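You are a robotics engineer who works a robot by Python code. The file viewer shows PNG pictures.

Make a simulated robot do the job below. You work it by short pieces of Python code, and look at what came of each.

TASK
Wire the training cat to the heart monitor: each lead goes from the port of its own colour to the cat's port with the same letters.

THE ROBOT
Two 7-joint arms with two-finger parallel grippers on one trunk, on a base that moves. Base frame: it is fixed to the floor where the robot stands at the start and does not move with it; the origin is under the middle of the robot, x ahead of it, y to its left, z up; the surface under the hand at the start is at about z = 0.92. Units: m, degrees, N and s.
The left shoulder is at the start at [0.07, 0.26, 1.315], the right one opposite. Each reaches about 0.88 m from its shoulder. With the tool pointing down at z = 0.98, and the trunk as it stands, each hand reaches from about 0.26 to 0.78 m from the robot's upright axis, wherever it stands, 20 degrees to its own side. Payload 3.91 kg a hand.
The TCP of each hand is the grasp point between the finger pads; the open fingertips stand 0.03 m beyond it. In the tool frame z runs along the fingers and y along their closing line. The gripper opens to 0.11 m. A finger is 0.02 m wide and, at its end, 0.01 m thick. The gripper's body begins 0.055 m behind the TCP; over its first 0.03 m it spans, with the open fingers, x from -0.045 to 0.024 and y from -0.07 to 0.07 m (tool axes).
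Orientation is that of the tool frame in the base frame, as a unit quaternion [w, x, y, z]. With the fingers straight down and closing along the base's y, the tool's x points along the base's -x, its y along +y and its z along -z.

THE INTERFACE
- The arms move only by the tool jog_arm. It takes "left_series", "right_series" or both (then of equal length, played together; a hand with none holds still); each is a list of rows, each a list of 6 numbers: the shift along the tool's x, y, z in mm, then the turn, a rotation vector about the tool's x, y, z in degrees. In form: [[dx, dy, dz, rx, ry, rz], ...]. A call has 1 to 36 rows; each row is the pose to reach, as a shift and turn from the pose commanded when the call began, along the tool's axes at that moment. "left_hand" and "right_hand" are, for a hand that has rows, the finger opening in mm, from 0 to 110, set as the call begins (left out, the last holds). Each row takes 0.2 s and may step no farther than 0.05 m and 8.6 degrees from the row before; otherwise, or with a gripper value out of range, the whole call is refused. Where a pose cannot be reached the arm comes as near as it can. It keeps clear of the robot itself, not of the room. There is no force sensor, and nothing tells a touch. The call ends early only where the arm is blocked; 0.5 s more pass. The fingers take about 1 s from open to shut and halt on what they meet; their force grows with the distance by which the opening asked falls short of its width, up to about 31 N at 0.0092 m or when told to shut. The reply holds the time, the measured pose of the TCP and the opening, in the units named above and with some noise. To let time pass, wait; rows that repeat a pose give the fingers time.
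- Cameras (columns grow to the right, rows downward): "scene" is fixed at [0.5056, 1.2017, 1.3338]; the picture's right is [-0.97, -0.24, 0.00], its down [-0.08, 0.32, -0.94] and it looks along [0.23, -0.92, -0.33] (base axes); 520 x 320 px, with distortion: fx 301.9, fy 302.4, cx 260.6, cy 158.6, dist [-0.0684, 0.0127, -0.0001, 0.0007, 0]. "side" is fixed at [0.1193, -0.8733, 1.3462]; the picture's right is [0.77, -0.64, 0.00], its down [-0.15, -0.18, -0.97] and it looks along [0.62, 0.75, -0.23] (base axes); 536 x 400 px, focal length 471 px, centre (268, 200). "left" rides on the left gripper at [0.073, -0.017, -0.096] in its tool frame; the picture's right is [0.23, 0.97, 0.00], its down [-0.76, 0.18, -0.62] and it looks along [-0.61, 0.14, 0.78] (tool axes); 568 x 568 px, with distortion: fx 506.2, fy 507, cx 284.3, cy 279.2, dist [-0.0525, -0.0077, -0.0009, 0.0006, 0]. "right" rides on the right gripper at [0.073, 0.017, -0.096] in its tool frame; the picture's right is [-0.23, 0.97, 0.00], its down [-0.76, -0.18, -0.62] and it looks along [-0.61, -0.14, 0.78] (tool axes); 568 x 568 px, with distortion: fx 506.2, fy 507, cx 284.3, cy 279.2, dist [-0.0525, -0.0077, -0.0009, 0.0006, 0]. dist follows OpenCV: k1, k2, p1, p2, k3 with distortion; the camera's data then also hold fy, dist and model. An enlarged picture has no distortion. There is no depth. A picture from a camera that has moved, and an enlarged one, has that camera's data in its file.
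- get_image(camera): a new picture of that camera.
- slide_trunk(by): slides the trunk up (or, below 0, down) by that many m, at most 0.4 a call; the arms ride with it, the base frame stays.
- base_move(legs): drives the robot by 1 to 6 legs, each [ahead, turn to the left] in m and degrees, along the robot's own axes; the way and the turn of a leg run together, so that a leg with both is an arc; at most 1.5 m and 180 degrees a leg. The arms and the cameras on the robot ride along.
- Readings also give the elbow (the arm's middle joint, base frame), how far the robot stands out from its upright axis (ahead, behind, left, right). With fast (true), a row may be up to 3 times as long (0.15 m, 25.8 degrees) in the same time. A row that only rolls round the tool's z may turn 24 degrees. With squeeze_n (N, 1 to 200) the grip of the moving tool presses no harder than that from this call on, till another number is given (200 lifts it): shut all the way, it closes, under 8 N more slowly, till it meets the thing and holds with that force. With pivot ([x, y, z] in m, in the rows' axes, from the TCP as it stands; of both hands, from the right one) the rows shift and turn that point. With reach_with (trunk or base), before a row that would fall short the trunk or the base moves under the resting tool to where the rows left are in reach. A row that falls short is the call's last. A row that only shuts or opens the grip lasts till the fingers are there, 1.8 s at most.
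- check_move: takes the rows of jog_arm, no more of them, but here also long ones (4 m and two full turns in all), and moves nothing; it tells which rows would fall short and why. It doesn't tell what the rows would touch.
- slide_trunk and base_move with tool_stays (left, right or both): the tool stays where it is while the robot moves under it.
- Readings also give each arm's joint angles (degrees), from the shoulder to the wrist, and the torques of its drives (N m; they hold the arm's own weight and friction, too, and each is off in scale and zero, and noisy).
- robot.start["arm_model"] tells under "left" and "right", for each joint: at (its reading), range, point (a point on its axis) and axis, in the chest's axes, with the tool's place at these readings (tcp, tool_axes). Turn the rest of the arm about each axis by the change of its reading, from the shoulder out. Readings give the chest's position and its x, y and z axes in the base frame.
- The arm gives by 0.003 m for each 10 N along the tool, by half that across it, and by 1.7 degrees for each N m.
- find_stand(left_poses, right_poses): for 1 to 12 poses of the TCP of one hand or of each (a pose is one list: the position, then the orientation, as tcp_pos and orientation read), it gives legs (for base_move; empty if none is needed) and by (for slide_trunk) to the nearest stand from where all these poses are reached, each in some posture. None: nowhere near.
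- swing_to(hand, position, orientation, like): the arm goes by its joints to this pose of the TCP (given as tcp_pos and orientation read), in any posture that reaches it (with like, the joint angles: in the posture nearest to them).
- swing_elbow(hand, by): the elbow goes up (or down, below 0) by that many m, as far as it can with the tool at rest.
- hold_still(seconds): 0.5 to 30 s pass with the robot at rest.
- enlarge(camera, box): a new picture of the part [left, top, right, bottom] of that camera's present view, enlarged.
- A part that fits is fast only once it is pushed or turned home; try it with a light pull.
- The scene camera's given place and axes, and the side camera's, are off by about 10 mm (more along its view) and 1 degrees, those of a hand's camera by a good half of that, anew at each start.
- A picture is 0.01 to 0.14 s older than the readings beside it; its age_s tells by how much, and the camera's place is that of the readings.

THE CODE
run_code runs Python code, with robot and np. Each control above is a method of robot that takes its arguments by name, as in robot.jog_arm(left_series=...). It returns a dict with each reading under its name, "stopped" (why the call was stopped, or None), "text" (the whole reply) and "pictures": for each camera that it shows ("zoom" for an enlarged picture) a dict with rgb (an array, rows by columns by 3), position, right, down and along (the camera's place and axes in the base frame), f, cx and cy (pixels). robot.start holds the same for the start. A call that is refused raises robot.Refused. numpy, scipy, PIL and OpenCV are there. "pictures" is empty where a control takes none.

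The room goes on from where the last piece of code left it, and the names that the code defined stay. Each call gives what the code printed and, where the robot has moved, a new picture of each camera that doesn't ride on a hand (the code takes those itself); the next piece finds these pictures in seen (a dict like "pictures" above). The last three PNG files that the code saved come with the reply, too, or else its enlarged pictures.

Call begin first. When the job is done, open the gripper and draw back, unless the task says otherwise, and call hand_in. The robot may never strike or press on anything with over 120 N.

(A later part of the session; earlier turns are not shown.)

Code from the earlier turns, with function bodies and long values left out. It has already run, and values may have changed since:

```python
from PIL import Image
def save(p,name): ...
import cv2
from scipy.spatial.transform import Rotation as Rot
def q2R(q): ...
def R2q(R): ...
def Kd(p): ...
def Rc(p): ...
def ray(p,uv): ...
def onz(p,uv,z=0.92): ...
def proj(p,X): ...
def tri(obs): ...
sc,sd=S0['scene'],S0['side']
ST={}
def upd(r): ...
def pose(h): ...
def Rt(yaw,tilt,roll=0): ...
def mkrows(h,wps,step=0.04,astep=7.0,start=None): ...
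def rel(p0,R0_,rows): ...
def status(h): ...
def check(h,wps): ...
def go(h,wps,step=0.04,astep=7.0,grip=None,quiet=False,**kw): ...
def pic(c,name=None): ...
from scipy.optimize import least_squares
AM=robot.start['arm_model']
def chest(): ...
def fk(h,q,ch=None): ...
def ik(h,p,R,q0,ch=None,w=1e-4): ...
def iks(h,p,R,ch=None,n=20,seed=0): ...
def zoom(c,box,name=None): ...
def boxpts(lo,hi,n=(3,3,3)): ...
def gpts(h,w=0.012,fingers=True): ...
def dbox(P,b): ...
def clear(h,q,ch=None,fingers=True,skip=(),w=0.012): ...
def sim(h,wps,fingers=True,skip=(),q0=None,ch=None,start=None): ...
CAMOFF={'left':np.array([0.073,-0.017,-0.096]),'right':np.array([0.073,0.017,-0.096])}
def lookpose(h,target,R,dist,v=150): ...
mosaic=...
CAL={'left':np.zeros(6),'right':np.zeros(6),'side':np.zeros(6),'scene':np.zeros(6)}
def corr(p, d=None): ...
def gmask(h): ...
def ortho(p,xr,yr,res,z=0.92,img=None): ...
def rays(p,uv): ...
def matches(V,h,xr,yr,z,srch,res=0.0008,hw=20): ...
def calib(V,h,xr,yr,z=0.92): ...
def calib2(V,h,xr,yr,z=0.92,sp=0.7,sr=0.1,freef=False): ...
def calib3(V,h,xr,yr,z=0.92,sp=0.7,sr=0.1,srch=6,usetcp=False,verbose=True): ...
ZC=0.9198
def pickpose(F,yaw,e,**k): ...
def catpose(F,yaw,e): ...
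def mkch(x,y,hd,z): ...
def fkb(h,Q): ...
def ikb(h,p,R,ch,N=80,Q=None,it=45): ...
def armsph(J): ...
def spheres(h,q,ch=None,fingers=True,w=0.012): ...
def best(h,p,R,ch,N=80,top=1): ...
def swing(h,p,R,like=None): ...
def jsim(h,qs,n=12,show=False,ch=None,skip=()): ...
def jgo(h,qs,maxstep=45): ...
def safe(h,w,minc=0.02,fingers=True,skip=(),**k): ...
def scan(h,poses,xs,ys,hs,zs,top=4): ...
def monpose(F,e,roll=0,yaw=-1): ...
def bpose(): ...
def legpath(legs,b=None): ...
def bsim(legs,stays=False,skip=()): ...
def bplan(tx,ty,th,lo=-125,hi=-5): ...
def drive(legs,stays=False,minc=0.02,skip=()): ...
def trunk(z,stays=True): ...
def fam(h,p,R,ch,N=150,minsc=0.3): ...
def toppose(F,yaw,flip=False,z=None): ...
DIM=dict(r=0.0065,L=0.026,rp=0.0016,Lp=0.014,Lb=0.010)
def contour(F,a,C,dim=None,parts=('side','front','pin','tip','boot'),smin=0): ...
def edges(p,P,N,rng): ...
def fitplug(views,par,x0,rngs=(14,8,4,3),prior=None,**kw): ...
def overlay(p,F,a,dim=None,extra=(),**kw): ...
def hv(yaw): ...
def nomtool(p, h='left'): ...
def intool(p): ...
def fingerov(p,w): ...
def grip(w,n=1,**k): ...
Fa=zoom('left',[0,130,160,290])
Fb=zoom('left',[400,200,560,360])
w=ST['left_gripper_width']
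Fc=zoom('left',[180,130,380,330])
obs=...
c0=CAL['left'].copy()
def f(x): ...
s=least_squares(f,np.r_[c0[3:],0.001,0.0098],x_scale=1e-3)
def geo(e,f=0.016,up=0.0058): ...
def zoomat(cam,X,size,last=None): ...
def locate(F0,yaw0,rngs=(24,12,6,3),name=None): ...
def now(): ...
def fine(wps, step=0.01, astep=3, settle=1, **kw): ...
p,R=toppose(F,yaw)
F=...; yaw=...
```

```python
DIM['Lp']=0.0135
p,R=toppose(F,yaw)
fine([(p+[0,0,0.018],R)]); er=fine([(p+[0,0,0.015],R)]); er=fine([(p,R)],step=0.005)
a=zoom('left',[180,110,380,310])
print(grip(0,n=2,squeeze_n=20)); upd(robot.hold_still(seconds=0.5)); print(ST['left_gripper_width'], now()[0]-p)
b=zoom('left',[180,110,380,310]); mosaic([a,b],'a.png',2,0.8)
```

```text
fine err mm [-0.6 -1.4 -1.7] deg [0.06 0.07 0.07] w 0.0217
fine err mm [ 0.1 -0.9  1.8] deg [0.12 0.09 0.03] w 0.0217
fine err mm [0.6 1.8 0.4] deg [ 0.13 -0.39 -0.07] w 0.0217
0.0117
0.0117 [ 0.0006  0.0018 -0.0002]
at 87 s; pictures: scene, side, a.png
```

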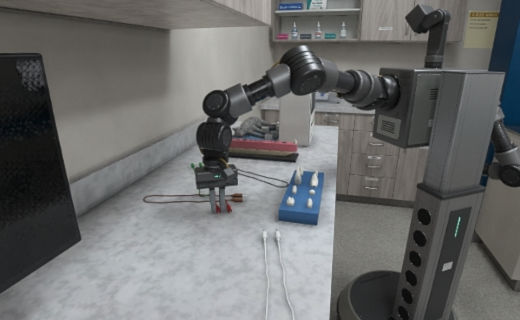

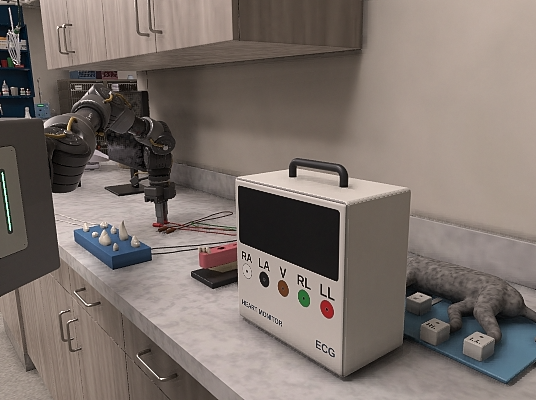

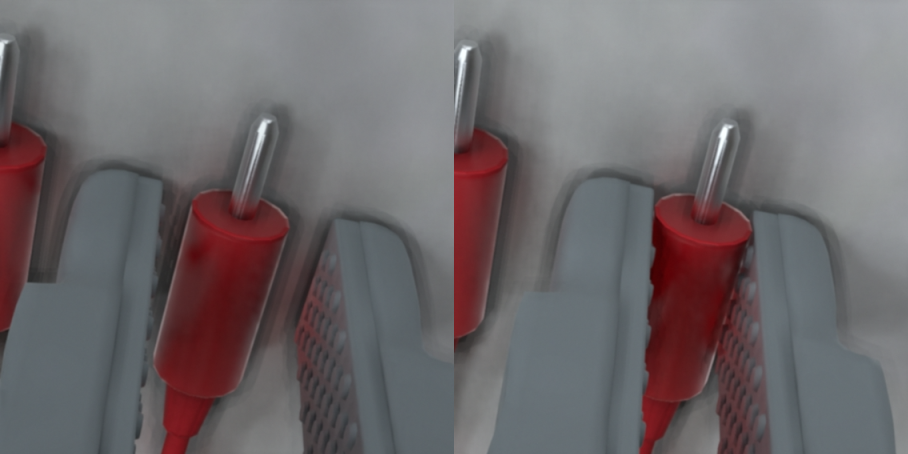

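```python
grip(0,squeeze_n=200)
p,R=pose('left')
w=[(p+[0,0,0.05],R),([0.79,0.40,1.07],Rt(70,10)),([0.76,0.25,1.12],Rt(0,25))]
safe('left',w,minc=0.0,skip=('counter',),step=0.02,astep=6)
print(clear('left',ST['left_joint angles']))
zoom('scene',[130,110,340,240],'a.png'); pic('left','b.png')
```

```text
sim: clear (0.023, 'cab', 'fore') err 0.0 margin 1 q [ 51. 146. -63. 129. -56.   4. -32.]
left p [0.76   0.25   1.1222] z [ 0.425 -0.006 -0.905] x [0.905 0.001 0.425] w 0.0114 q [49.3, 147.0, -63.6, 129.1, -53.6, 5.3, -32.2] elbow [0.4625, 0.384, 1.4252] t 92.4
(0.055, 'cab', 'fore')
at 92 s; pictures: scene, side, a.png, b.png
```

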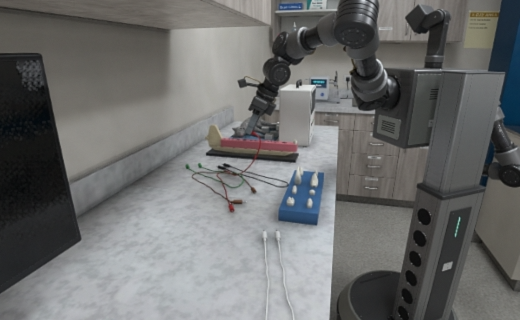

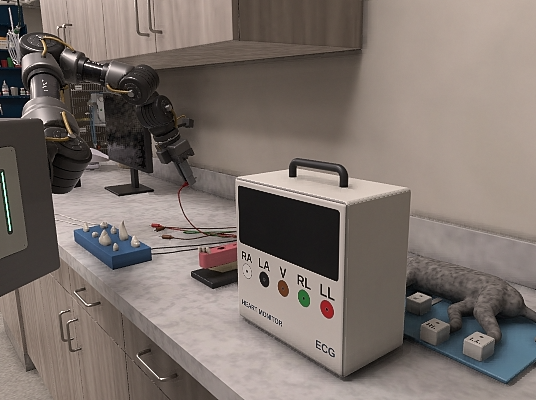

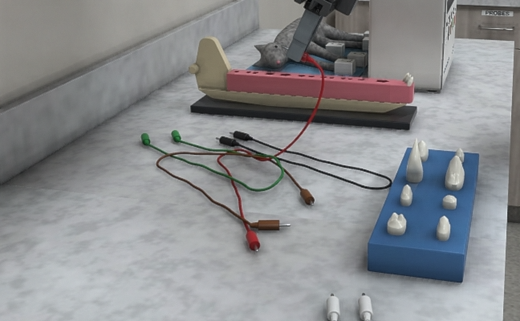

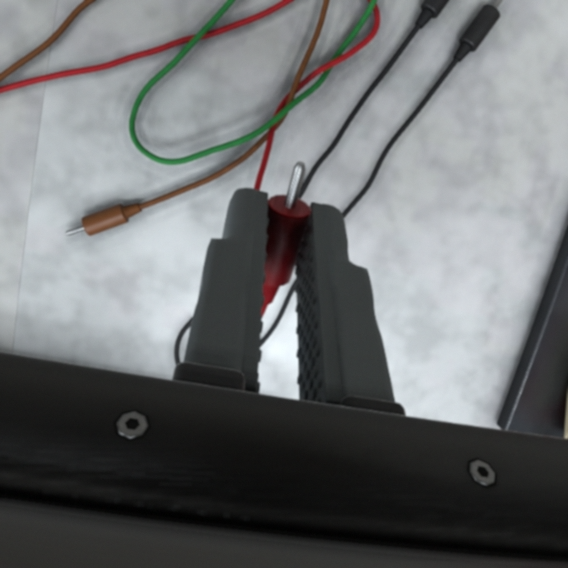

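```python
safe('left',[([0.80,0.17,1.17],Rt(-15,55))],step=0.02,astep=6)
upd(robot.swing_elbow(hand='left',by=-0.18)); status('left'); print(clear('left',ST['left_joint angles']))
legs=bplan(0.0,0.05,-60); print(legs); bsim(legs,True); bsim(legs,False)
```

```text
sim: clear (0.072, 'cab', 'fore') err 0.0 margin 1 q [ 66. 143. -61. 139. -47. -19. -43.]
left p [0.8019 0.1724 1.1685] z [ 0.79  -0.207 -0.577] x [ 0.559 -0.145  0.817] w 0.0114 q [75.9, 138.0, -57.5, 139.3, -61.1, -17.8, -41.0] elbow [0.4815, 0.431, 1.2976] t 94.1
left p [0.8018 0.1728 1.1682] z [ 0.787 -0.209 -0.581] x [ 0.562 -0.147  0.814] w 0.0114 q [93.3, 129.5, -53.5, 140.0, -83.6, -15.1, -39.2] elbow [0.5306, 0.4257, 1.2195] t 95.3
(0.103, 'cab', 'fore')
[[0.0, 33.6], [-0.1449389391929342, 0.0], [0.0, -35.0], [0.013918578470775544, 0.0]]
bsim (np.float64(0.046), 'base-counter') end [ -0.     0.05 -60.  ] err 0.0 q [ 43. 132. -58. 118. -32. -17. -44.]
bsim (np.float64(0.046), 'base-counter') end [ -0.     0.05 -60.  ] err 0 q [ 93. 130. -54. 140. -84. -15. -39.]
at 95 s; pictures: scene, side
```

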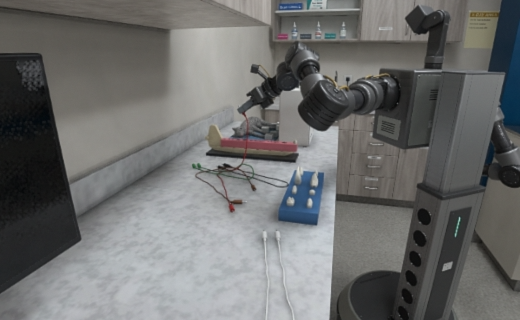

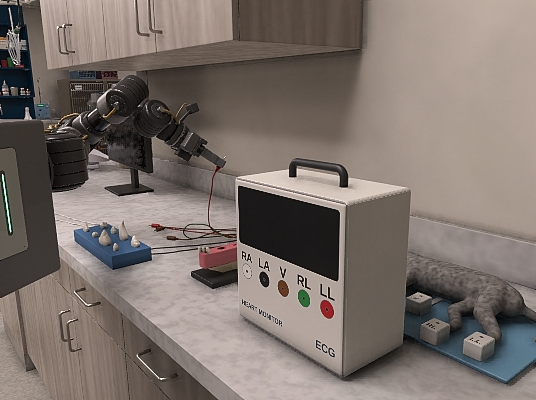

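```python
drive([[0,33.6],[-0.14,0]],stays=True)
for z in (1.22,1.35):
    ch=mkch(*bpose(),z); print(z)
    for P_ in [([0.68,0.11,1.40],Rt(-20,80)),([0.66,0.10,1.66],Rt(-20,95))]: fam('left',np.array(P_[0]),P_[1],ch,minsc=0.6); print()
```

```text
legs [[0.0, 33.6], [-0.14, 0.0]]
bsim (np.float64(0.046), 'base-counter') end [ -0.002   0.06  -25.   ] err 0.0 q [-40. 137.  29. 100. -33. -17. -31.]
base [  0.1206   0.0013 -43.9   ] [0.121, -0.0014, 1.2151]
left p [0.8017 0.1698 1.1674] z [ 0.787 -0.214 -0.578] x [ 0.558 -0.151  0.816] w 0.0114 q [71.1, 104.0, -40.2, 138.9, -82.9, -22.6, -28.0] elbow [0.5672, 0.4501, 1.2621] t 99.6
1.22
none


1.35
none
at 100 s; pictures: scene, side
```

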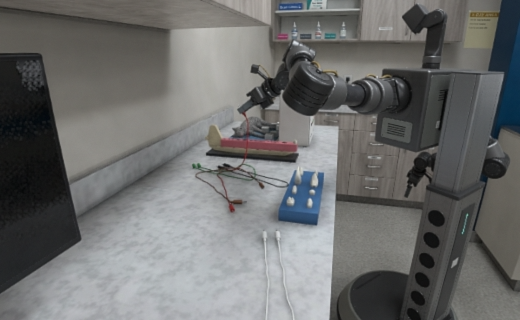

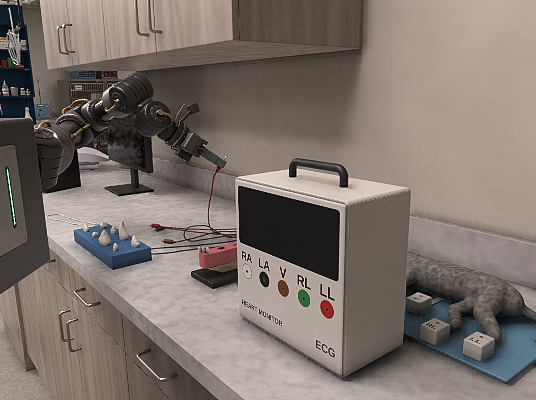

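```python
def notes(r):
    for l in r['text'].split('\n'):
        if not l.startswith(('time','left_','right_','trunk travel','robot x','stands out','chest','left joints allow','right joints allow')): print('  >>',l)
def upd(r):
    ST.update({k:v for k,v in r.items() if k not in('pictures','text')})
    if r.get('stopped'): print('STOPPED:',r['stopped'])
    if 'left_tcp_pos' in r: notes(r)
    return r
drive([[-0.13,0]],stays=True)
for z in (1.22,1.35):
    ch=mkch(*bpose(),z); print(z)
    for P_ in [([0.68,0.11,1.40],Rt(-35,70)),([0.66,0.10,1.66],Rt(-35,85))]: fam('left',np.array(P_[0]),P_[1],ch,minsc=0.3); print()
```

```text
legs [[-0.13, 0.0]]
bsim (np.float64(0.049), 'base-counter') end [  0.027   0.091 -43.9  ] err 0.0 q [ -5. 110.  12. 119. -60. -28. -30.]
base [  0.0305   0.0865 -43.8   ] [0.0303, 0.0887, 1.2175]
left p [0.8035 0.1671 1.1669] z [ 0.787 -0.214 -0.578] x [ 0.558 -0.151  0.816] w 0.0113 q [-6.0, 108.7, 14.6, 119.2, -61.5, -28.3, -30.6] elbow [0.5363, 0.4539, 1.342] t 105.2
1.22
   (0.87, 17, 0.152, [18.0, 123.0, 23.0, 127.0, -59.0, -7.0, -30.0], [0.45, 0.48, 1.43])
   (0.4, 8, 0.152, [4.0, 113.0, 49.0, 126.0, -76.0, -8.0, -31.0], [0.5, 0.46, 1.39])
   (0.33, 7, 0.152, [163.0, -12.0, 103.0, 126.0, 71.0, -7.0, -20.0], [0.31, 0.11, 1.58])

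   (0.53, 11, 0.181, [7.0, 136.0, 51.0, 88.0, -66.0, 3.0, -46.0], [0.42, 0.41, 1.51])

1.35

   (0.87, 17, 0.181, [19.0, 130.0, 30.0, 117.0, -54.0, -8.0, -31.0], [0.41, 0.47, 1.6])
   (0.35, 7, 0.167, [-1.0, 119.0, 65.0, 116.0, -77.0, -13.0, -35.0], [0.49, 0.44, 1.56])
at 105 s; pictures: scene, side
```

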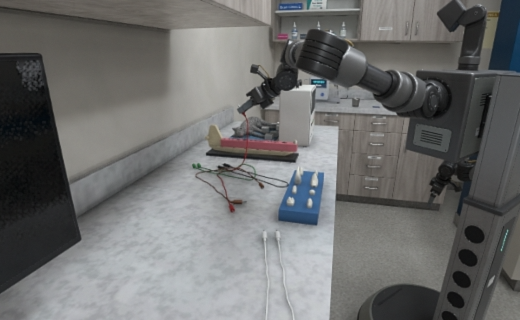

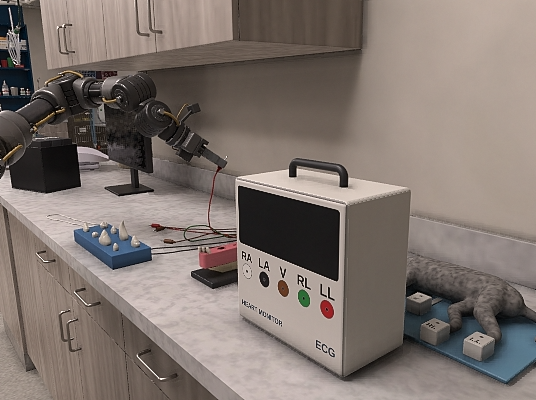

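```python
w=[([0.74,0.12,1.25],Rt(-40,70)),([0.67,0.10,1.32],Rt(-55,80)),([0.66,0.10,1.44],Rt(-55,85))]
safe('left',w,step=0.02,astep=5)
zoom('scene',[130,60,370,240],'a.png'); zoom('side',[90,110,290,280],'b.png')
```

```text
sim: clear (0.038, 'cab', 'grip') err 0.0 margin 10 q [ 19. 102.  37. 124. -56.  -3. -51.]
left p [0.6583 0.0991 1.4422] z [ 0.569 -0.818 -0.087] x [ 0.048 -0.073  0.996] w 0.0113 q [25.9, 104.4, 27.5, 124.0, -51.2, -2.4, -50.8] elbow [0.4978, 0.5083, 1.3271] t 109.5
at 110 s; pictures: scene, side, a.png, b.png
```

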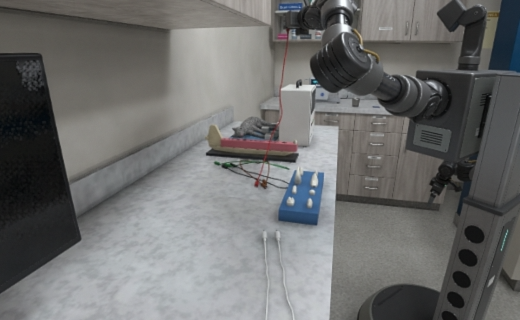

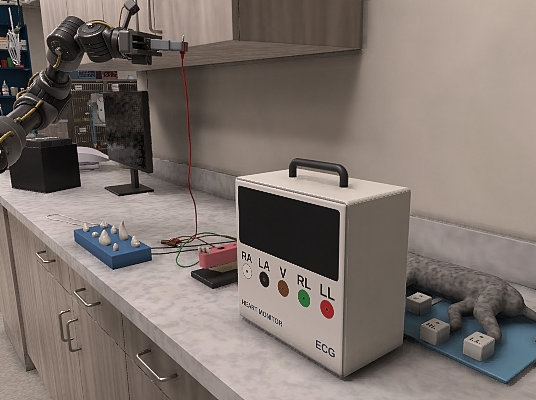

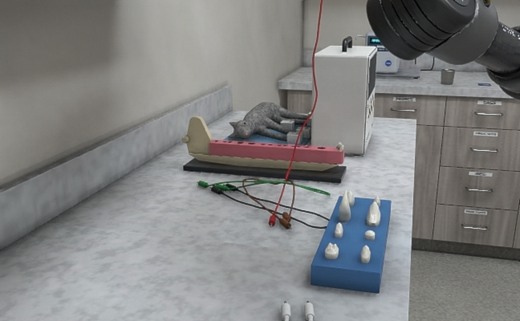

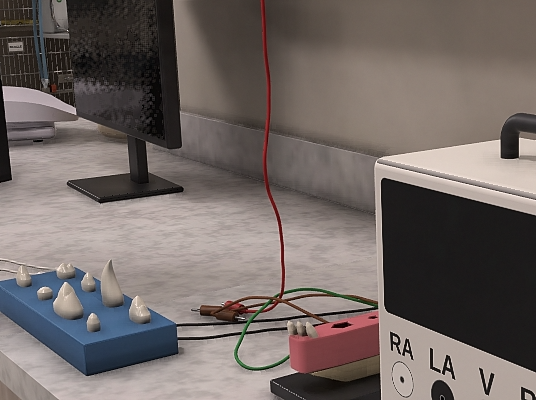

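```python
ims=[]
for z in (1.30,1.37):
    trunk(z,stays=False); upd(robot.hold_still(seconds=0.5))
    ims+=[zoom('scene',[200,125,330,205]),zoom('side',[130,190,250,280])]
Image.fromarray(np.vstack([np.hstack([ims[0]['rgb'],ims[1]['rgb'][40:360]]),np.hstack([ims[2]['rgb'],ims[3]['rgb'][40:360]])])).save('a.png')
```

```text
chest [0.0296, 0.0899, 1.2955]
left p [0.6589 0.101  1.5249] z [ 0.566 -0.819 -0.089] x [ 0.049 -0.074  0.996] w 0.0113 q [24.8, 104.3, 29.0, 123.5, -51.7, -2.1, -51.0] elbow [0.4961, 0.5076, 1.4075] t 111.3
chest [0.0294, 0.0881, 1.3714]
left p [0.6594 0.1003 1.5988] z [ 0.571 -0.816 -0.088] x [ 0.05  -0.072  0.996] w 0.0113 q [24.4, 103.9, 29.7, 123.7, -52.2, -2.3, -51.0] elbow [0.4994, 0.5041, 1.4809] t 113.6
Traceback (most recent call last):
  File "code44", line 6, in <module>
    Image.fromarray(np.vstack([np.hstack([ims[0]['rgb'],ims[1]['rgb'][40:360]]),np.hstack([ims[2]['rgb'],ims[3]['rgb'][40:360]])])).save('a.png')
                               ~~~~~~~~~^^^^^^^^^^^^^^^^^^^^^^^^^^^^^^^^^^^^^^^
ValueError: all the input array dimensions except for the concatenation axis must match exactly, but along dimension 0, the array at index 0 has size 321 and the array at index 1 has size 320
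at 115 s; pictures: scene, side, 161_zoom.png, 164_zoom.png, 165_zoom.png
```

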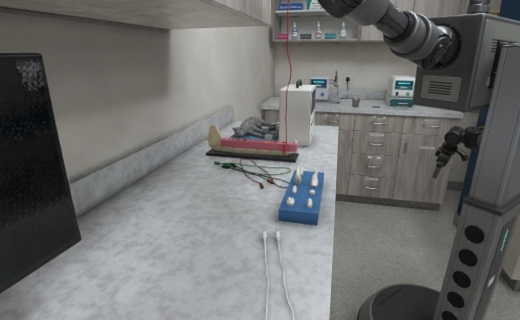

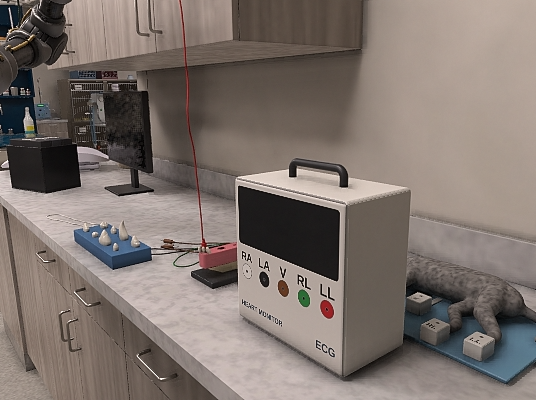

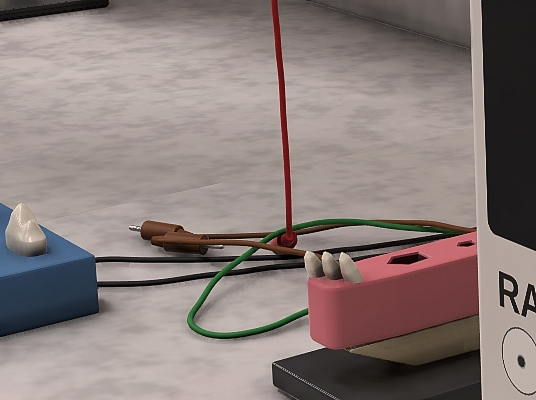

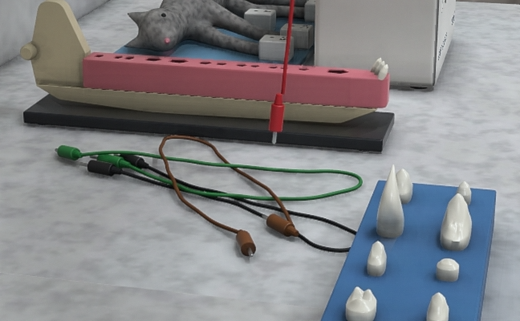

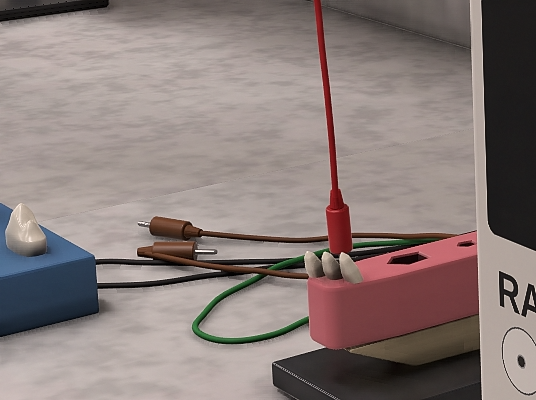

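```python
def stack(ims,name,cols=2,h=None):
    ims=[p['rgb'] if isinstance(p,dict) else p for p in ims]; h=h or min(i.shape[0] for i in ims)
    ims=[cv2.resize(i,(int(i.shape[1]*h/i.shape[0]),h),interpolation=cv2.INTER_AREA) for i in ims]
    rows=[np.hstack(ims[i:i+cols]) for i in range(0,len(ims),cols)]; W=max(r.shape[1] for r in rows)
    Image.fromarray(np.vstack([np.pad(r,((0,0),(0,W-r.shape[1]),(0,0))) for r in rows])).save(name)
print('B front',tri([(ims[2],(276,131)),(ims[3],(340,251))]), pose('left')[0])
poses=[monpose([0.592,-0.435,1.028],38,-30),monpose([0.595,-0.235,1.028],38,-30),pickpose([0.575,-0.04,0.926],-55,38),pickpose([0.54,-0.17,0.926],-75,30),(np.array([0.56,0.14,1.13]),Rt(-55,40)),toppose([0.575,-0.04,0.926],-55)]
o=scan('left',poses,[-0.15,-0.08,0.0],[-0.2,-0.1,0.0],[-60,-45,-30],[1.3,1.4],4)
```

```text
B front (array([0.7389, 0.1229, 0.9515]), [0.0013102207445989135, 0.0013102207445989651]) [0.6592 0.1004 1.5992]
   (0.86, (-0.15, -0.2, -60, 1.4), [(1.83, 37, 0.138, [12.0, 48.0, -34.0, 107.0, 34.0, -71.0, -97.0], [0.39, -0.06, 1.15]), (1.18, 24, 0.139, [54.0, 87.0, -121.0, 120.0, 49.0, -59.0, -59.0], [0.45, 0.03, 1.36]), (0.86, 17, 0.052, [-40.0, 31.0, 62.0, 80.0, -58.0, 5.0, -155.0], [0.2, 0.14, 1.15]), (1.25, 30, 0.075, [-27.0, 80.0, -58.0, 82.0, 54.0, 17.0, -101.0], [0.42, 0.08, 1.31]), (0.89, 18, 0.212, [59.0, 129.0, -124.0, 86.0, 11.0, 37.0, -100.0], [0.28, 0.19, 1.5]), (1.85, 46, 0.111, [39.0, 94.0, -91.0, 87.0, -38.0, 6.0, -89.0], [0.44, 0.06, 1.4])])
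   (0.86, (-0.15, -0.2, -45, 1.4), [(2.3, 47, 0.138, [31.0, 33.0, -47.0, 95.0, 27.0, -68.0, -100.0], [0.35, -0.07, 1.13]), (1.47, 29, 0.139, [60.0, 71.0, -106.0, 115.0, 19.0, -61.0, -50.0], [0.42, 0.09, 1.32]), (0.86, 40, 0.052, [32.0, 84.0, -107.0, 85.0, 37.0, 6.0, -95.0], [0.37, 0.18, 1.34]), (1.25, 28, 0.075, [47.0, 74.0, -119.0, 83.0, 39.0, 16.0, -104.0], [0.39, 0.13, 1.3]), (1.65, 33, 0.212, [-9.0, 114.0, -84.0, 89.0, 47.0, 23.0, -78.0], [0.35, 0.17, 1.52]), (1.51, 30, 0.111, [78.0, 73.0, -117.0, 80.0, -52.0, 3.0, -91.0], [0.43, 0.09, 1.36])])
   (0.86, (-0.15, -0.2, -30, 1.3), [(1.89, 43, 0.113, [59.0, 23.0, -61.0, 88.0, -31.0, -72.0, -49.0], [0.37, -0.06, 1.13]), (1.58, 32, 0.131, [35.0, 43.0, -30.0, 112.0, -47.0, -67.0, -49.0], [0.33, 0.11, 1.08]), (0.86, 43, 0.052, [65.0, 82.0, -104.0, 97.0, -1.0, 4.0, -104.0], [0.29, 0.27, 1.26]), (1.25, 51, 0.075, [55.0, 70.0, -89.0, 93.0, -4.0, 15.0, -115.0], [0.32, 0.23, 1.21]), (1.81, 36, 0.212, [39.0, 100.0, -43.0, 91.0, -48.0, 25.0, -109.0], [0.22, 0.32, 1.35]), (1.18, 24, 0.111, [97.0, 5.0, 123.0, 79.0, 58.0, 13.0, -20.0], [0.39, -0.15, 1.33])])
   (0.86, (-0.15, -0.2, -30, 1.4), [(2.21, 45, 0.132, [54.0, 22.0, -74.0, 79.0, -2.0, -64.0, -63.0], [0.36, -0.06, 1.19]), (2.0, 40, 0.139, [68.0, 51.0, -105.0, 104.0, -0.0, -59.0, -40.0], [0.39, 0.11, 1.3]), (0.86, 45, 0.052, [49.0, 71.0, -102.0, 83.0, 12.0, 8.0, -104.0], [0.31, 0.24, 1.3]), (1.25, 54, 0.075, [46.0, 61.0, -91.0, 78.0, 6.0, 21.0, -118.0], [0.33, 0.19, 1.25]), (2.57, 51, 0.212, [43.0, 95.0, -64.0, 89.0, -33.0, 22.0, -111.0], [0.23, 0.32, 1.42]), (1.22, 24, 0.111, [83.0, 6.0, 123.0, 66.0, 58.0, 6.0, -11.0], [0.39, -0.13, 1.34])])
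at 115 s; pictures: none, as the robot has not moved
```

```python
trunk(1.42,stays=False)
p,R=pose('left'); safe('left',[(p+[0,0,0.05],R)],step=0.01)
safe('left',[([0.57,-0.02,1.72],Rt(-55,80))],step=0.008,astep=2)
upd(robot.hold_still(seconds=4))
def redB(box_sc=[230,90,350,190]):
    pass
for legs in ([[0,-36],[0.33,0],[0,55],[-0.22,0],[0,-5]],bplan(-0.12,-0.18,-30,lo=-100)):
    print(legs); bsim(legs,True)
```

```text
chest [0.0305, 0.0895, 1.4212]
left p [0.6595 0.1001 1.6466] z [ 0.571 -0.816 -0.088] x [ 0.05  -0.072  0.996] w 0.0113 q [25.0, 103.9, 29.0, 123.9, -52.0, -2.3, -50.9] elbow [0.497, 0.5042, 1.5306] t 118.3
sim: clear (0.039, 'cab', 'grip') err 0.0 margin 24 q [ 21. 112.  31. 117. -48.   3. -50.]
left p [0.6587 0.0996 1.698 ] z [ 0.57  -0.817 -0.088] x [ 0.049 -0.073  0.996] w 0.0113 q [21.6, 111.9, 31.2, 116.4, -48.0, 3.2, -49.8] elbow [0.4782, 0.5008, 1.5762] t 120.0
sim: clear (0.062, 'cab', 'grip') err 0.0 margin 11 q [  8. 136.  41. 120. -42.  -1. -25.]
left p [ 0.5699 -0.0186  1.719 ] z [ 0.565 -0.808 -0.168] x [ 0.097 -0.138  0.986] w 0.0113 q [9.3, 136.0, 39.8, 120.0, -41.3, -0.8, -24.3] elbow [0.4145, 0.422, 1.7099] t 125.0
[[0, -36], [0.33, 0], [0, 55], [-0.22, 0], [0, -5]]
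bsim (0.072, 'caster') end [ -0.111  -0.146 -29.8  ] err 0.1358 q [  6. 123.  22.  95. -21.  26. -56.]
[[0.0, -56.2], [0.3257403147984187, 0.0], [0.0, 70.0], [-0.10858317496424008, 0.0]]
bsim (0.05, 'rear', 'grip', 'R', -100) end [ -0.12  -0.18 -30.  ] err 0.2375 q [  8. 120.  23.  91. -26.  30. -61.]
at 129 s; pictures: scene, side
```

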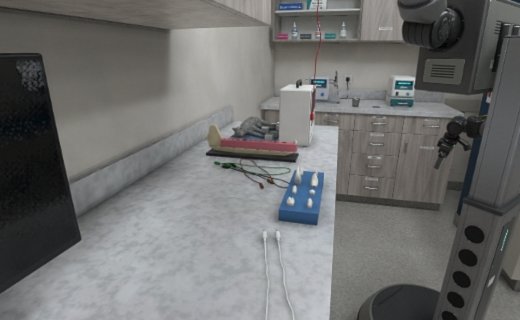

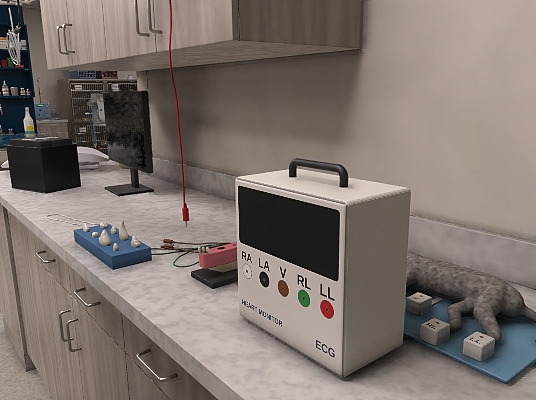

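```python
def bsim2(legs,p0,R0_,q,z=None,b=None):
    z=z or ST['chest position'][2]; em=0; mm=999; rg=np.array(AM['left']['range']); worst=(9,)
    for x,y,hd in legpath(legs,b):
        ch=mkch(x,y,hd,z); q,e=ik('left',p0,R0_,q,ch); em=max(em,e); m=np.minimum(q-rg[:,0],rg[:,1]-q); 
        if m.min()<mm: mm=m.min(); j=m.argmin()+1
        worst=min(worst,clear('left',q,ch))
    print('  err',round(em,3),'margin',round(mm),'joint',j,worst,q.round(0),np.round([x,y,hd],2))
for P_ in [([0.52,-0.22,1.68],Rt(-55,80)),([0.52,-0.22,1.68],Rt(-35,70)),([0.50,-0.25,1.66],Rt(-40,90))]:
    c,e,q=sim('left',[P_])
    for legs in ([[0,-36],[0.33,0],[0,55],[-0.22,0],[0,-5]],[[0,-56],[0.30,0],[0,70],[-0.1,0]]):
        bsim2(legs,np.array(P_[0]),P_[1],q)
```

```text
sim: clear (0.122, 'cab', 'upper') err 0.0369 margin 1 q [-39. 146.  91. 112. -67. -24. -23.]
  err 0.037 margin 1 joint 5 (0.121, 'cab', 'upper') [-11. 139.  36. 108. -16.  -2. -38.] [ -0.11  -0.15 -29.8 ]
  err 0.125 margin 1 joint 5 (0.121, 'cab', 'upper') [ -8. 139.  32. 109. -14.  -1. -37.] [ -0.11  -0.16 -29.8 ]
sim: clear (0.133, 'cab', 'upper') err 0.11 margin 1 q [-36. 146.  90. 111. -80. -17. -13.]
  err 0.11 margin 1 joint 5 (0.132, 'cab', 'upper') [-36. 142.  89. 100. -77. -12. -32.] [ -0.11  -0.15 -29.8 ]
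  err 0.193 margin 1 joint 5 (0.132, 'cab', 'upper') [-14. 146.  52. 105. -51.  -2. -24.] [ -0.11  -0.16 -29.8 ]
sim: clear (0.102, 'cab', 'upper') err 0.1064 margin 1 q [-46. 146.  92. 118. -71. -44. -19.]
  err 0.106 margin 1 joint 5 (0.101, 'cab', 'upper') [-28. 140.  66. 119. -48. -35. -24.] [ -0.11  -0.15 -29.8 ]
  err 0.114 margin 1 joint 5 (0.101, 'cab', 'upper') [-14. 145.  43. 121. -32. -33. -20.] [ -0.11  -0.16 -29.8 ]
at 129 s; pictures: none, as the robot has not moved
```

```python
ok=safe('left',[([0.53,0.04,1.90],Rt(-55,95))],step=0.01,astep=2)
if ok:
    drive([[0,-61],[0.28,0],[0,75],[-0.08,0]])
    upd(robot.hold_still(seconds=3))
```

```text
sim: clear (0.14, 'cab', 'grip') err 0.0 margin 7 q [ 17. 140.  44.  99. -41.  10. -31.]
left p [0.5301 0.0403 1.9011] z [ 0.571 -0.817  0.084] x [-0.044  0.072  0.996] w 0.0113 q [16.7, 140.7, 44.2, 98.0, -41.6, 10.2, -31.2] elbow [0.3682, 0.4363, 1.7213] t 136.1
legs [[0.0, -61.0], [0.28, 0.0], [0.0, 75.0], [-0.08, 0.0]]
bsim (0.043, 'rear', 'grip', 'R', -99) end [ -0.11   -0.144 -29.8  ] err 0 q [ 17. 141.  44.  98. -42.  10. -31.]
base [ -0.1124  -0.1341 -28.7   ] [-0.1109, -0.1367, 1.4223]
left p [ 0.3864 -0.0543  1.8998] z [ 0.763 -0.641  0.082] x [-0.059  0.058  0.997] w 0.0113 q [16.6, 140.6, 44.1, 98.0, -41.4, 10.3, -31.2] elbow [0.1176, 0.2883, 1.7217] t 145.5
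at 149 s; pictures: scene, side
```

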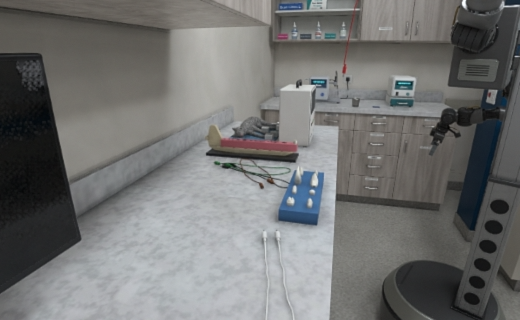

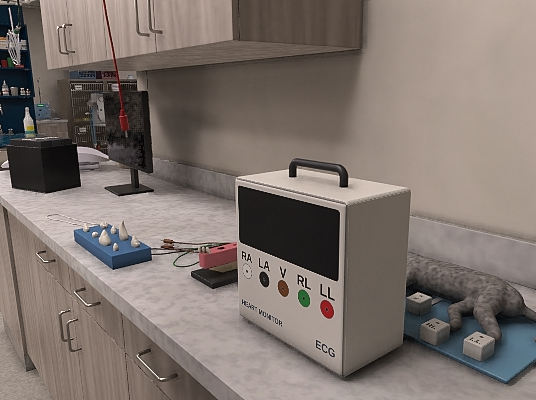

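```python
safe('left',[([0.52,-0.10,1.74],Rt(-50,80))],step=0.008,astep=2)
def blob(p,X,rad=60,col='red'):
    u=proj(p,X)[0]; im=p['rgb'].astype(int); r,g,b=im[...,0],im[...,1],im[...,2]
    m={'red':(r>g*1.8)&(r>b*1.7)&(r>60),'green':(g>r*1.4)&(g>b*1.25)&(g>40),'brown':(r>g*1.3)&(g>b*1.1)&(r>45)}[col].astype(np.uint8)
    yy,xx=np.mgrid[:m.shape[0],:m.shape[1]]; m[np.hypot(xx-u[0],yy-u[1])>rad]=0
    s=cv2.blur(m.astype(np.float32),(5,9)); k=np.unravel_index(s.argmax(),s.shape); return (k[1],k[0])
for i in range(3):
    upd(robot.hold_still(seconds=8)); L=[]
    for k in range(4):
        upd(robot.hold_still(seconds=0.5)); X=pose('left')[0]+[0.015,-0.02,-0.62]
        a=pic('side'); L.append(blob(a,X))
    print(ST['time'],L,proj(a,X))
```

```text
sim: clear (0.198, 'cab', 'grip') err 0.0 margin 9 q [ -2. 131.  39. 102. -29.  11. -43.]
left p [ 0.5203 -0.1     1.7395] z [ 0.632 -0.755 -0.175] x [ 0.111 -0.136  0.985] w 0.0113 q [-1.6, 131.7, 37.4, 102.2, -27.9, 10.9, -43.0] elbow [0.233, 0.2806, 1.6884] t 157.3
168.6 [(np.int64(184), np.int64(212)), (np.int64(176), np.int64(216)), (np.int64(181), np.int64(209)), (np.int64(180), np.int64(216))] [[181.1357 215.122 ]]
178.9 [(np.int64(179), np.int64(213)), (np.int64(179), np.int64(213)), (np.int64(179), np.int64(213)), (np.int64(179), np.int64(213))] [[181.1357 215.122 ]]
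189.0 [(np.int64(179), np.int64(213)), (np.int64(179), np.int64(213)), (np.int64(179), np.int64(213)), (np.int64(179), np.int64(213))] [[181.1357 215.122 ]]
at 189 s; pictures: scene, side
```

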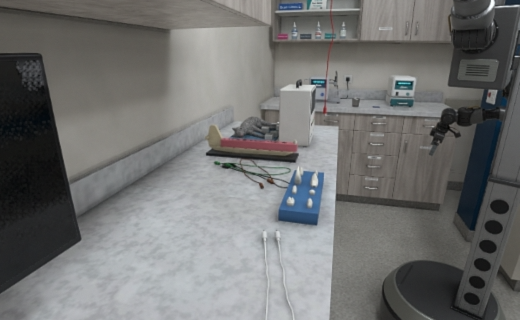

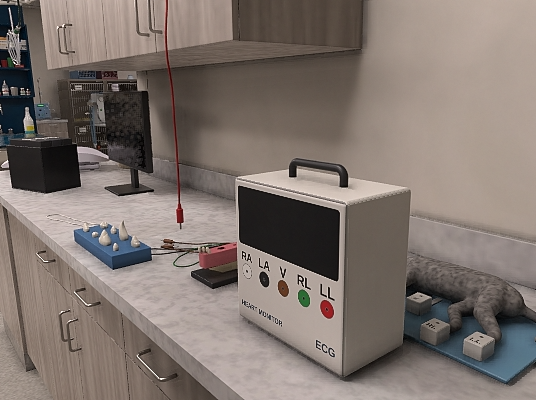

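```python
PP=np.array([0,0,0.0237])
def atp(P,R): return (np.array(P)-R@PP,R)
w1=[atp([0.53,-0.20,1.61],Rt(-55,78))]
w2=[atp([0.53,-0.195,1.565],Rt(-55,75)),atp([0.525,-0.13,1.53],Rt(-55,72)),atp([0.515,-0.03,1.43],Rt(-55,65)),atp([0.505,0.10,1.29],Rt(-55,52))]
w3=[atp([0.54,0.14,1.20],Rt(-55,42)),atp([0.57,0.10,1.10],Rt(-58,25)),atp([0.57,0.01,1.0],Rt(-60,8)),atp([0.565,-0.04,0.945],Rt(-60,0))]
c,e,q=sim('left',w1+w2+w3)
if c>0.005 and e<0.002:
    go('left',w1,step=0.006,astep=2); upd(robot.hold_still(seconds=6))
    go('left',w2,step=0.012,astep=3)
    zoom('side',[110,190,290,325],'a.png')
```

```text
sim: clear (0.019, 'counter', 'grip') err 0.0 margin 1 q [  57.   41.  -62.   65.  -83.  -24. -105.]
left p [ 0.5178 -0.1821  1.6134] z [ 0.565 -0.8   -0.202] x [ 0.115 -0.166  0.979] w 0.0113 q [-15.4, 131.6, 38.2, 116.4, -18.3, -7.7, -43.5] elbow [0.2851, 0.2491, 1.6722] t 194.3
left p [0.4955 0.1149 1.3044] z [ 0.453 -0.646 -0.614] x [ 0.349 -0.505  0.789] w 0.0113 q [-21.1, 69.2, 59.4, 122.6, -79.0, 7.8, -94.2] elbow [0.2276, 0.3913, 1.3157] t 209.3
at 210 s; pictures: scene, side, a.png
```

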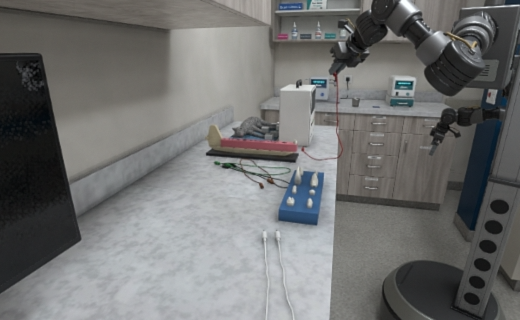

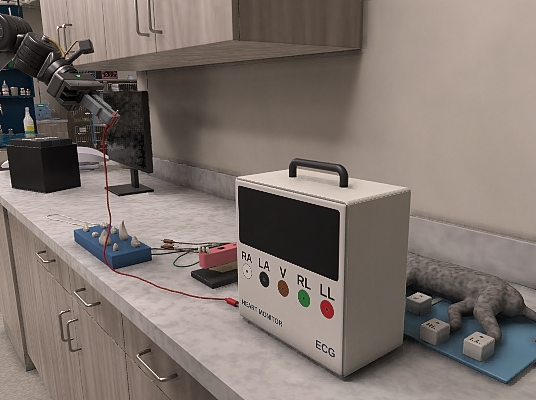

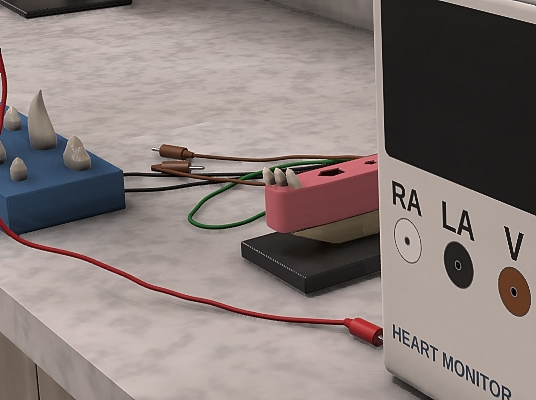

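```python
w3=[atp([0.55,0.15,1.27],Rt(-55,48)),atp([0.58,0.12,1.13],Rt(-58,30)),atp([0.58,0.03,1.02],Rt(-60,12)),atp([0.565,-0.03,0.96],Rt(-60,0))]
safe('left',w3,minc=0.005,step=0.012,astep=3)
zoom('side',[110,190,290,325],'a.png'); zoom('scene',[250,110,380,190],'b.png')
```

```text
sim: clear (0.039, 'jaw', 'grip') err 0.088 margin 1 q [-65. 146.   8. 100. -18.   9. -63.]
NOT MOVED
at 210 s; pictures: a.png, b.png
```

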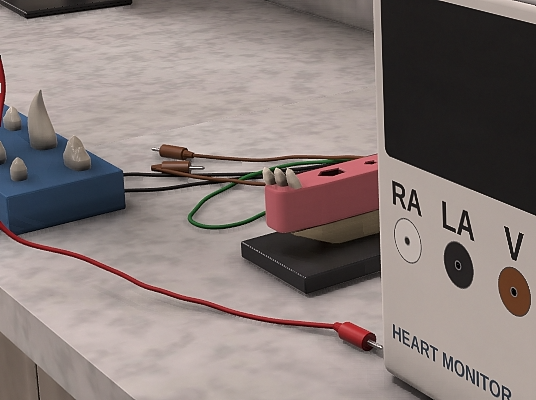

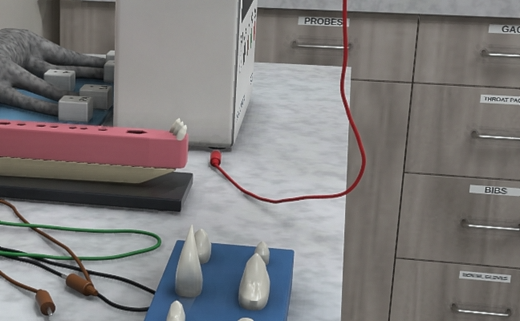

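```python
P_=atp([0.56,0.15,1.25],Rt(-55,45))
k=fam('left',*P_,chest(),minsc=0.8)
for b in k[:6]:
    if b[3][2]<0:
        print(b[3]); jsim('left',[b[3]],n=5,show=True); sim('left',w3[1:],q0=b[3],start=P_)
```

```text
(1.84, 37, 0.214, [64.0, 102.0, -64.0, 107.0, -45.0, 18.0, -101.0], [0.22, 0.41, 1.46])
   (1.8, 36, 0.214, [35.0, 107.0, -48.0, 108.0, -30.0, 20.0, -96.0], [0.22, 0.4, 1.51])
   (1.49, 30, 0.214, [91.0, 100.0, -83.0, 106.0, -54.0, 16.0, -103.0], [0.22, 0.41, 1.43])
   (1.42, 28, 0.214, [7.0, 119.0, -43.0, 109.0, -2.0, 22.0, -88.0], [0.24, 0.36, 1.59])
   (1.12, 22, 0.214, [117.0, 100.0, -103.0, 106.0, -62.0, 14.0, -105.0], [0.23, 0.41, 1.4])
   (0.85, 17, 0.214, [-49.0, 79.0, 67.0, 105.0, -66.0, 12.0, -106.0], [0.23, 0.4, 1.38])
   (0.84, 17, 0.214, [-14.0, 130.0, -48.0, 108.0, 28.0, 20.0, -78.0], [0.28, 0.29, 1.64])
[64.0, 102.0, -64.0, 107.0, -45.0, 18.0, -101.0]
[-21.  69.  59. 123. -79.   8. -94.] [0.49 0.12 1.3 ]
[  0.  77.  29. 119. -70.  10. -96.] [0.51 0.05 1.31]
[ 21.  86.  -2. 115. -62.  13. -98.] [0.53 0.04 1.3 ]
[ 43.  94. -33. 111. -54.  15. -99.] [0.55 0.08 1.29]
[  64.  102.  -64.  107.  -45.   18. -101.] [0.55 0.16 1.27]
jsim (0.153, 'cab', 'grip') self 0.331 lo [0.03 0.   1.24] hi [0.59 0.48 1.54]
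sim: clear (0.027, 'jaw', 'grip') err 0.0 margin 7 q [ 66.  45. -80.  71. -77. -14. -99.]
[35.0, 107.0, -48.0, 108.0, -30.0, 20.0, -96.0]
[-21.  69.  59. 123. -79.   8. -94.] [0.49 0.12 1.3 ]
[ -7.  79.  33. 119. -67.  11. -95.] [0.51 0.05 1.3 ]
[  7.  88.   6. 115. -54.  14. -95.] [0.53 0.03 1.29]
[ 21.  98. -21. 112. -42.  17. -96.] [0.54 0.07 1.27]
[ 35. 107. -48. 108. -30.  20. -96.] [0.55 0.16 1.26]
jsim (0.153, 'cab', 'grip') self 0.331 lo [0.03 0.   1.23] hi [0.59 0.47 1.58]
sim: clear (0.027, 'jaw', 'grip') err 0.0 margin 1 q [  59.   43.  -66.   68.  -83.  -21. -102.]
[91.0, 100.0, -83.0, 106.0, -54.0, 16.0, -103.0]
[-21.  69.  59. 123. -79.   8. -94.] [0.49 0.12 1.3 ]
[  7.  77.  24. 118. -73.  10. -96.] [0.52 0.04 1.31]
[ 35.  85. -12. 114. -66.  12. -99.] [0.53 0.04 1.32]
[  63.   92.  -47.  110.  -60.   14. -101.] [0.55 0.09 1.31]
[  91.  100.  -83.  106.  -54.   16. -103.] [0.55 0.16 1.27]
jsim (0.15, 'cab', 'grip') self 0.331 lo [0.03 0.01 1.24] hi [0.59 0.48 1.56]
sim: clear (0.027, 'jaw', 'grip') err 0.0 margin 17 q [  76.   45. -101.   74.  -67.   -4.  -92.]
[7.0, 119.0, -43.0, 109.0, -2.0, 22.0, -88.0]
[-21.  69.  59. 123. -79.   8. -94.] [0.49 0.12 1.3 ]
[-14.  82.  34. 119. -60.  11. -93.] [0.51 0.04 1.3 ]
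[ -7.  94.   8. 116. -40.  15. -91.] [0.53 0.02 1.27]
[ -0. 107. -17. 112. -21.  18. -90.] [0.54 0.06 1.25]
[  7. 119. -43. 109.  -2.  22. -88.] [0.55 0.17 1.26]
jsim (0.155, 'cab', 'grip') self 0.313 lo [ 0.03 -0.01  1.23] hi [0.59 0.46 1.66]
sim: clear (0.039, 'jaw', 'grip') err 0.088 margin 1 q [-65. 146.   8. 100. -18.   9. -63.]
[117.0, 100.0, -103.0, 106.0, -62.0, 14.0, -105.0]
[-21.  69.  59. 123. -79.   8. -94.] [0.49 0.12 1.3 ]
[ 13.  77.  19. 118. -75.   9. -97.] [0.52 0.04 1.32]
[  48.   85.  -22.  114.  -70.   11. -100.] [0.54 0.04 1.33]
[  82.   92.  -62.  110.  -66.   12. -102.] [0.55 0.11 1.32]
[ 117.  100. -103.  106.  -62.   14. -105.] [0.55 0.16 1.26]
jsim (0.151, 'cab', 'grip') self 0.331 lo [0.03 0.01 1.24] hi [0.59 0.48 1.57]
sim: clear (0.027, 'jaw', 'grip') err 0.0 margin 26 q [  85.   42. -121.   77.  -55.    4.  -85.]
at 210 s; pictures: none, as the robot has not moved
```

```python
q,e=ik('left',*P_,np.array([100,100,-90,106,-57,15,-104.])); print(q,e)
if jgo('left',[q],80):
    safe('left',w3[1:],minc=0.005,step=0.012,astep=3)
zoom('side',[110,190,290,325],'a.png'); zoom('scene',[250,110,380,190],'b.png')
```

```text
[ 100.0728  100.0163  -89.9636  106.0959  -56.7194   15.0085 -103.9422] 1.3906961929032957e-08
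left p [0.5501 0.1627 1.2698] z [ 0.408 -0.579 -0.706] x [ 0.41  -0.575  0.708] w 0.0113 q [95.1, 100.1, -85.6, 106.5, -55.7, 15.4, -103.1] elbow [0.2245, 0.407, 1.422] t 215.7
sim: clear (0.027, 'jaw', 'grip') err 0.0 margin 19 q [  77.   45. -104.   74.  -65.   -3.  -91.]
left p [ 0.5636 -0.0299  0.9828] z [ 0.004  0.002 -1.   ] x [ 0.494 -0.87  -0.   ] w 0.0113 q [77.4, 44.8, -105.2, 75.2, -64.5, -2.9, -90.8] elbow [0.4392, 0.1405, 1.3493] t 222.3
at 222 s; pictures: scene, side, a.png, b.png
```

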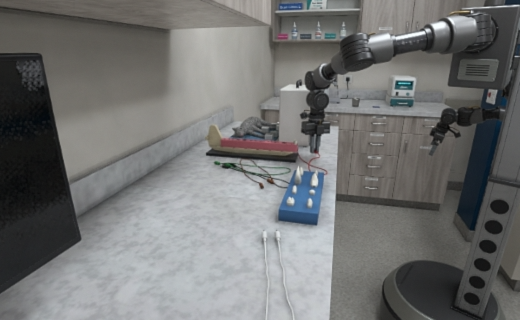

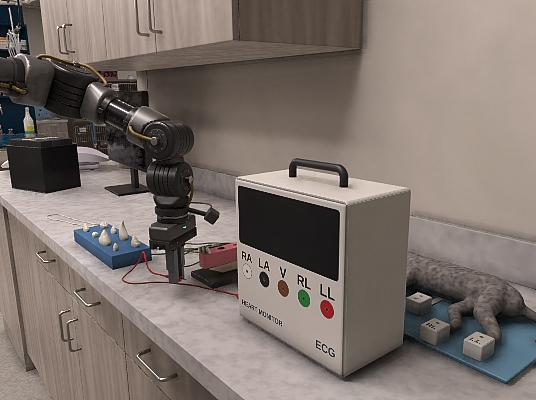

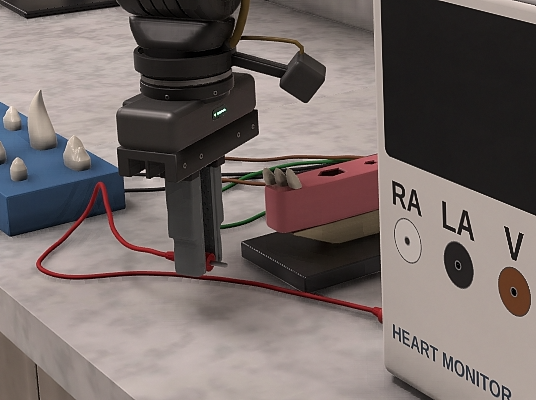

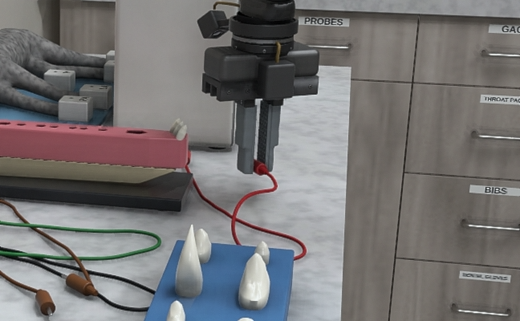

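```python
p=pic('left','a.png'); c=corr(p)
print([onz(sd,u).round(3) for u in [(124,281),(150,283),(180,285),(200,287),(236,296)]])
print(proj(c,[[0.565,-0.03,0.92],[0.54,-0.05,0.92],[0.59,-0.01,0.92]]))
```

```text
[array([0.509, 0.112, 0.92 ]), array([0.55 , 0.064, 0.92 ]), array([0.597, 0.011, 0.92 ]), array([ 0.625, -0.028,  0.92 ]), array([ 0.659, -0.117,  0.92 ])]
[[280.4469 172.1596]
 [368.5888 178.4678]
 [191.1431 166.0963]]
at 222 s; pictures: a.png
```

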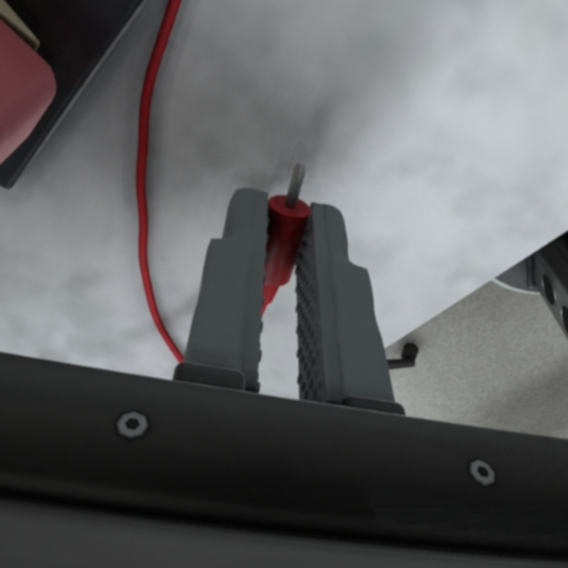

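```python
def inhand(F0,a0,rngs=(16,8,4,3),size=130,name=None,smin=0.008,freey=True):
    # fit the held plug in the tool frame
    p=intool(pic('left')); u=proj(p,F0)[0]; l=np.clip(u[0]-size/2,0,568-size); t=np.clip(u[1]-size/2,0,568-size)
    Z=zoom('left',[l,t,l+size,t+size]); q=intool(Z)
    e0=np.arctan2(a0[0],a0[2])
    def par(x):
        a=np.array([np.sin(x[3]),x[4],np.cos(x[3])]); return x[:3],a/np.linalg.norm(a),DIM
    x,e=fitplug([q],par,[*F0,e0,0],rngs,prior=lambda x:np.array([x[4]/0.02,(x[3]-e0)/0.1]),parts=('side','front'),smin=smin)
    F,a,_=par(x); im=overlay(q,F,a,parts=('side','front'),smin=smin,extra=[F+a*DIM['Lp']])
    if name: Image.fromarray(im).save(name)
    print('inhand F mm',(F*1000).round(2),'pitch',round(np.degrees(x[3]),1),'yaw',round(np.degrees(x[4]),1),'res',round(e,2)); return F,a,im,q
Fh,ah,im,_=inhand(np.array([0.013,0,0.0238]),np.array([1.,0,0]))
R=Rt(-60,0)
fine([([0.56,-0.035,0.965],R)]); fine([([0.56,-0.035,ZC+0.0065+Fh[2]+0.0005],R)],step=0.004)
a=zoom('left',[180,110,380,310]); grip(19,n=3); upd(robot.hold_still(seconds=1)); b=zoom('left',[180,110,380,310])
stack([im,a,b],'a.png',3,380)
```

```text
inhand F mm [11.36 -0.16 29.55] pitch 106.5 yaw -8.5 res 0.39
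fine err mm [-1.6  0.3  0.4] deg [-0.12  0.28  0.12] w 0.0113
fine err mm [ 2.5 -2.  -1.4] deg [-0.13 -0.18  0.01] w 0.0113
at 226 s; pictures: scene, side, a.png
```

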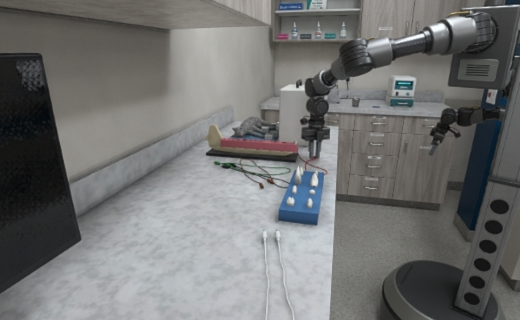

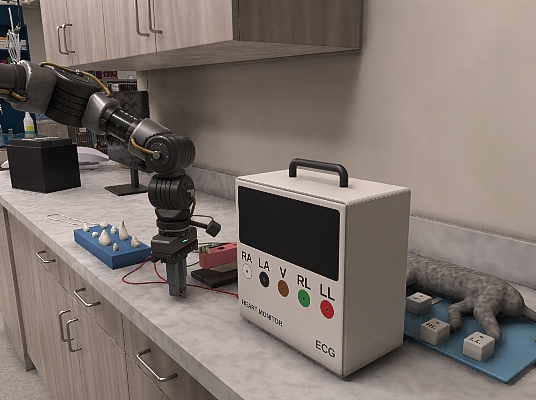

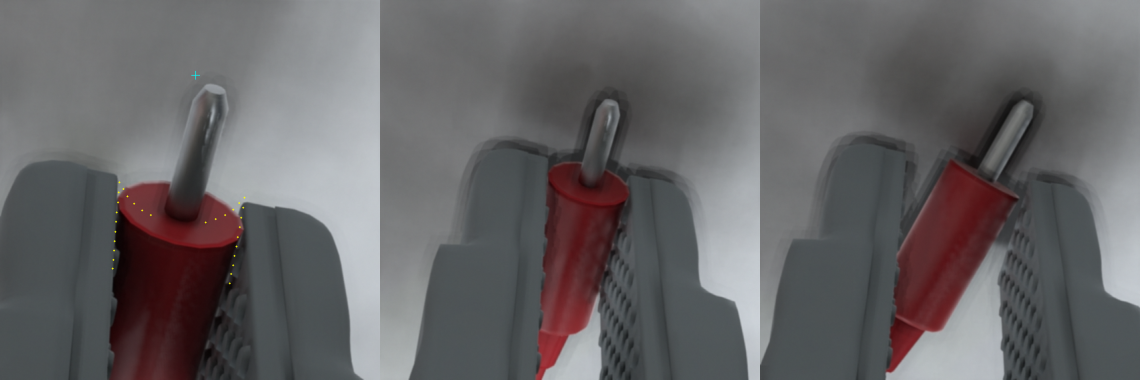

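```python
a=zoom('side',[110,225,250,330]); b=zoom('scene',[280,130,345,170]); stack([a,b],'a.png',2,400)
```

```text
at 226 s; pictures: a.png
```

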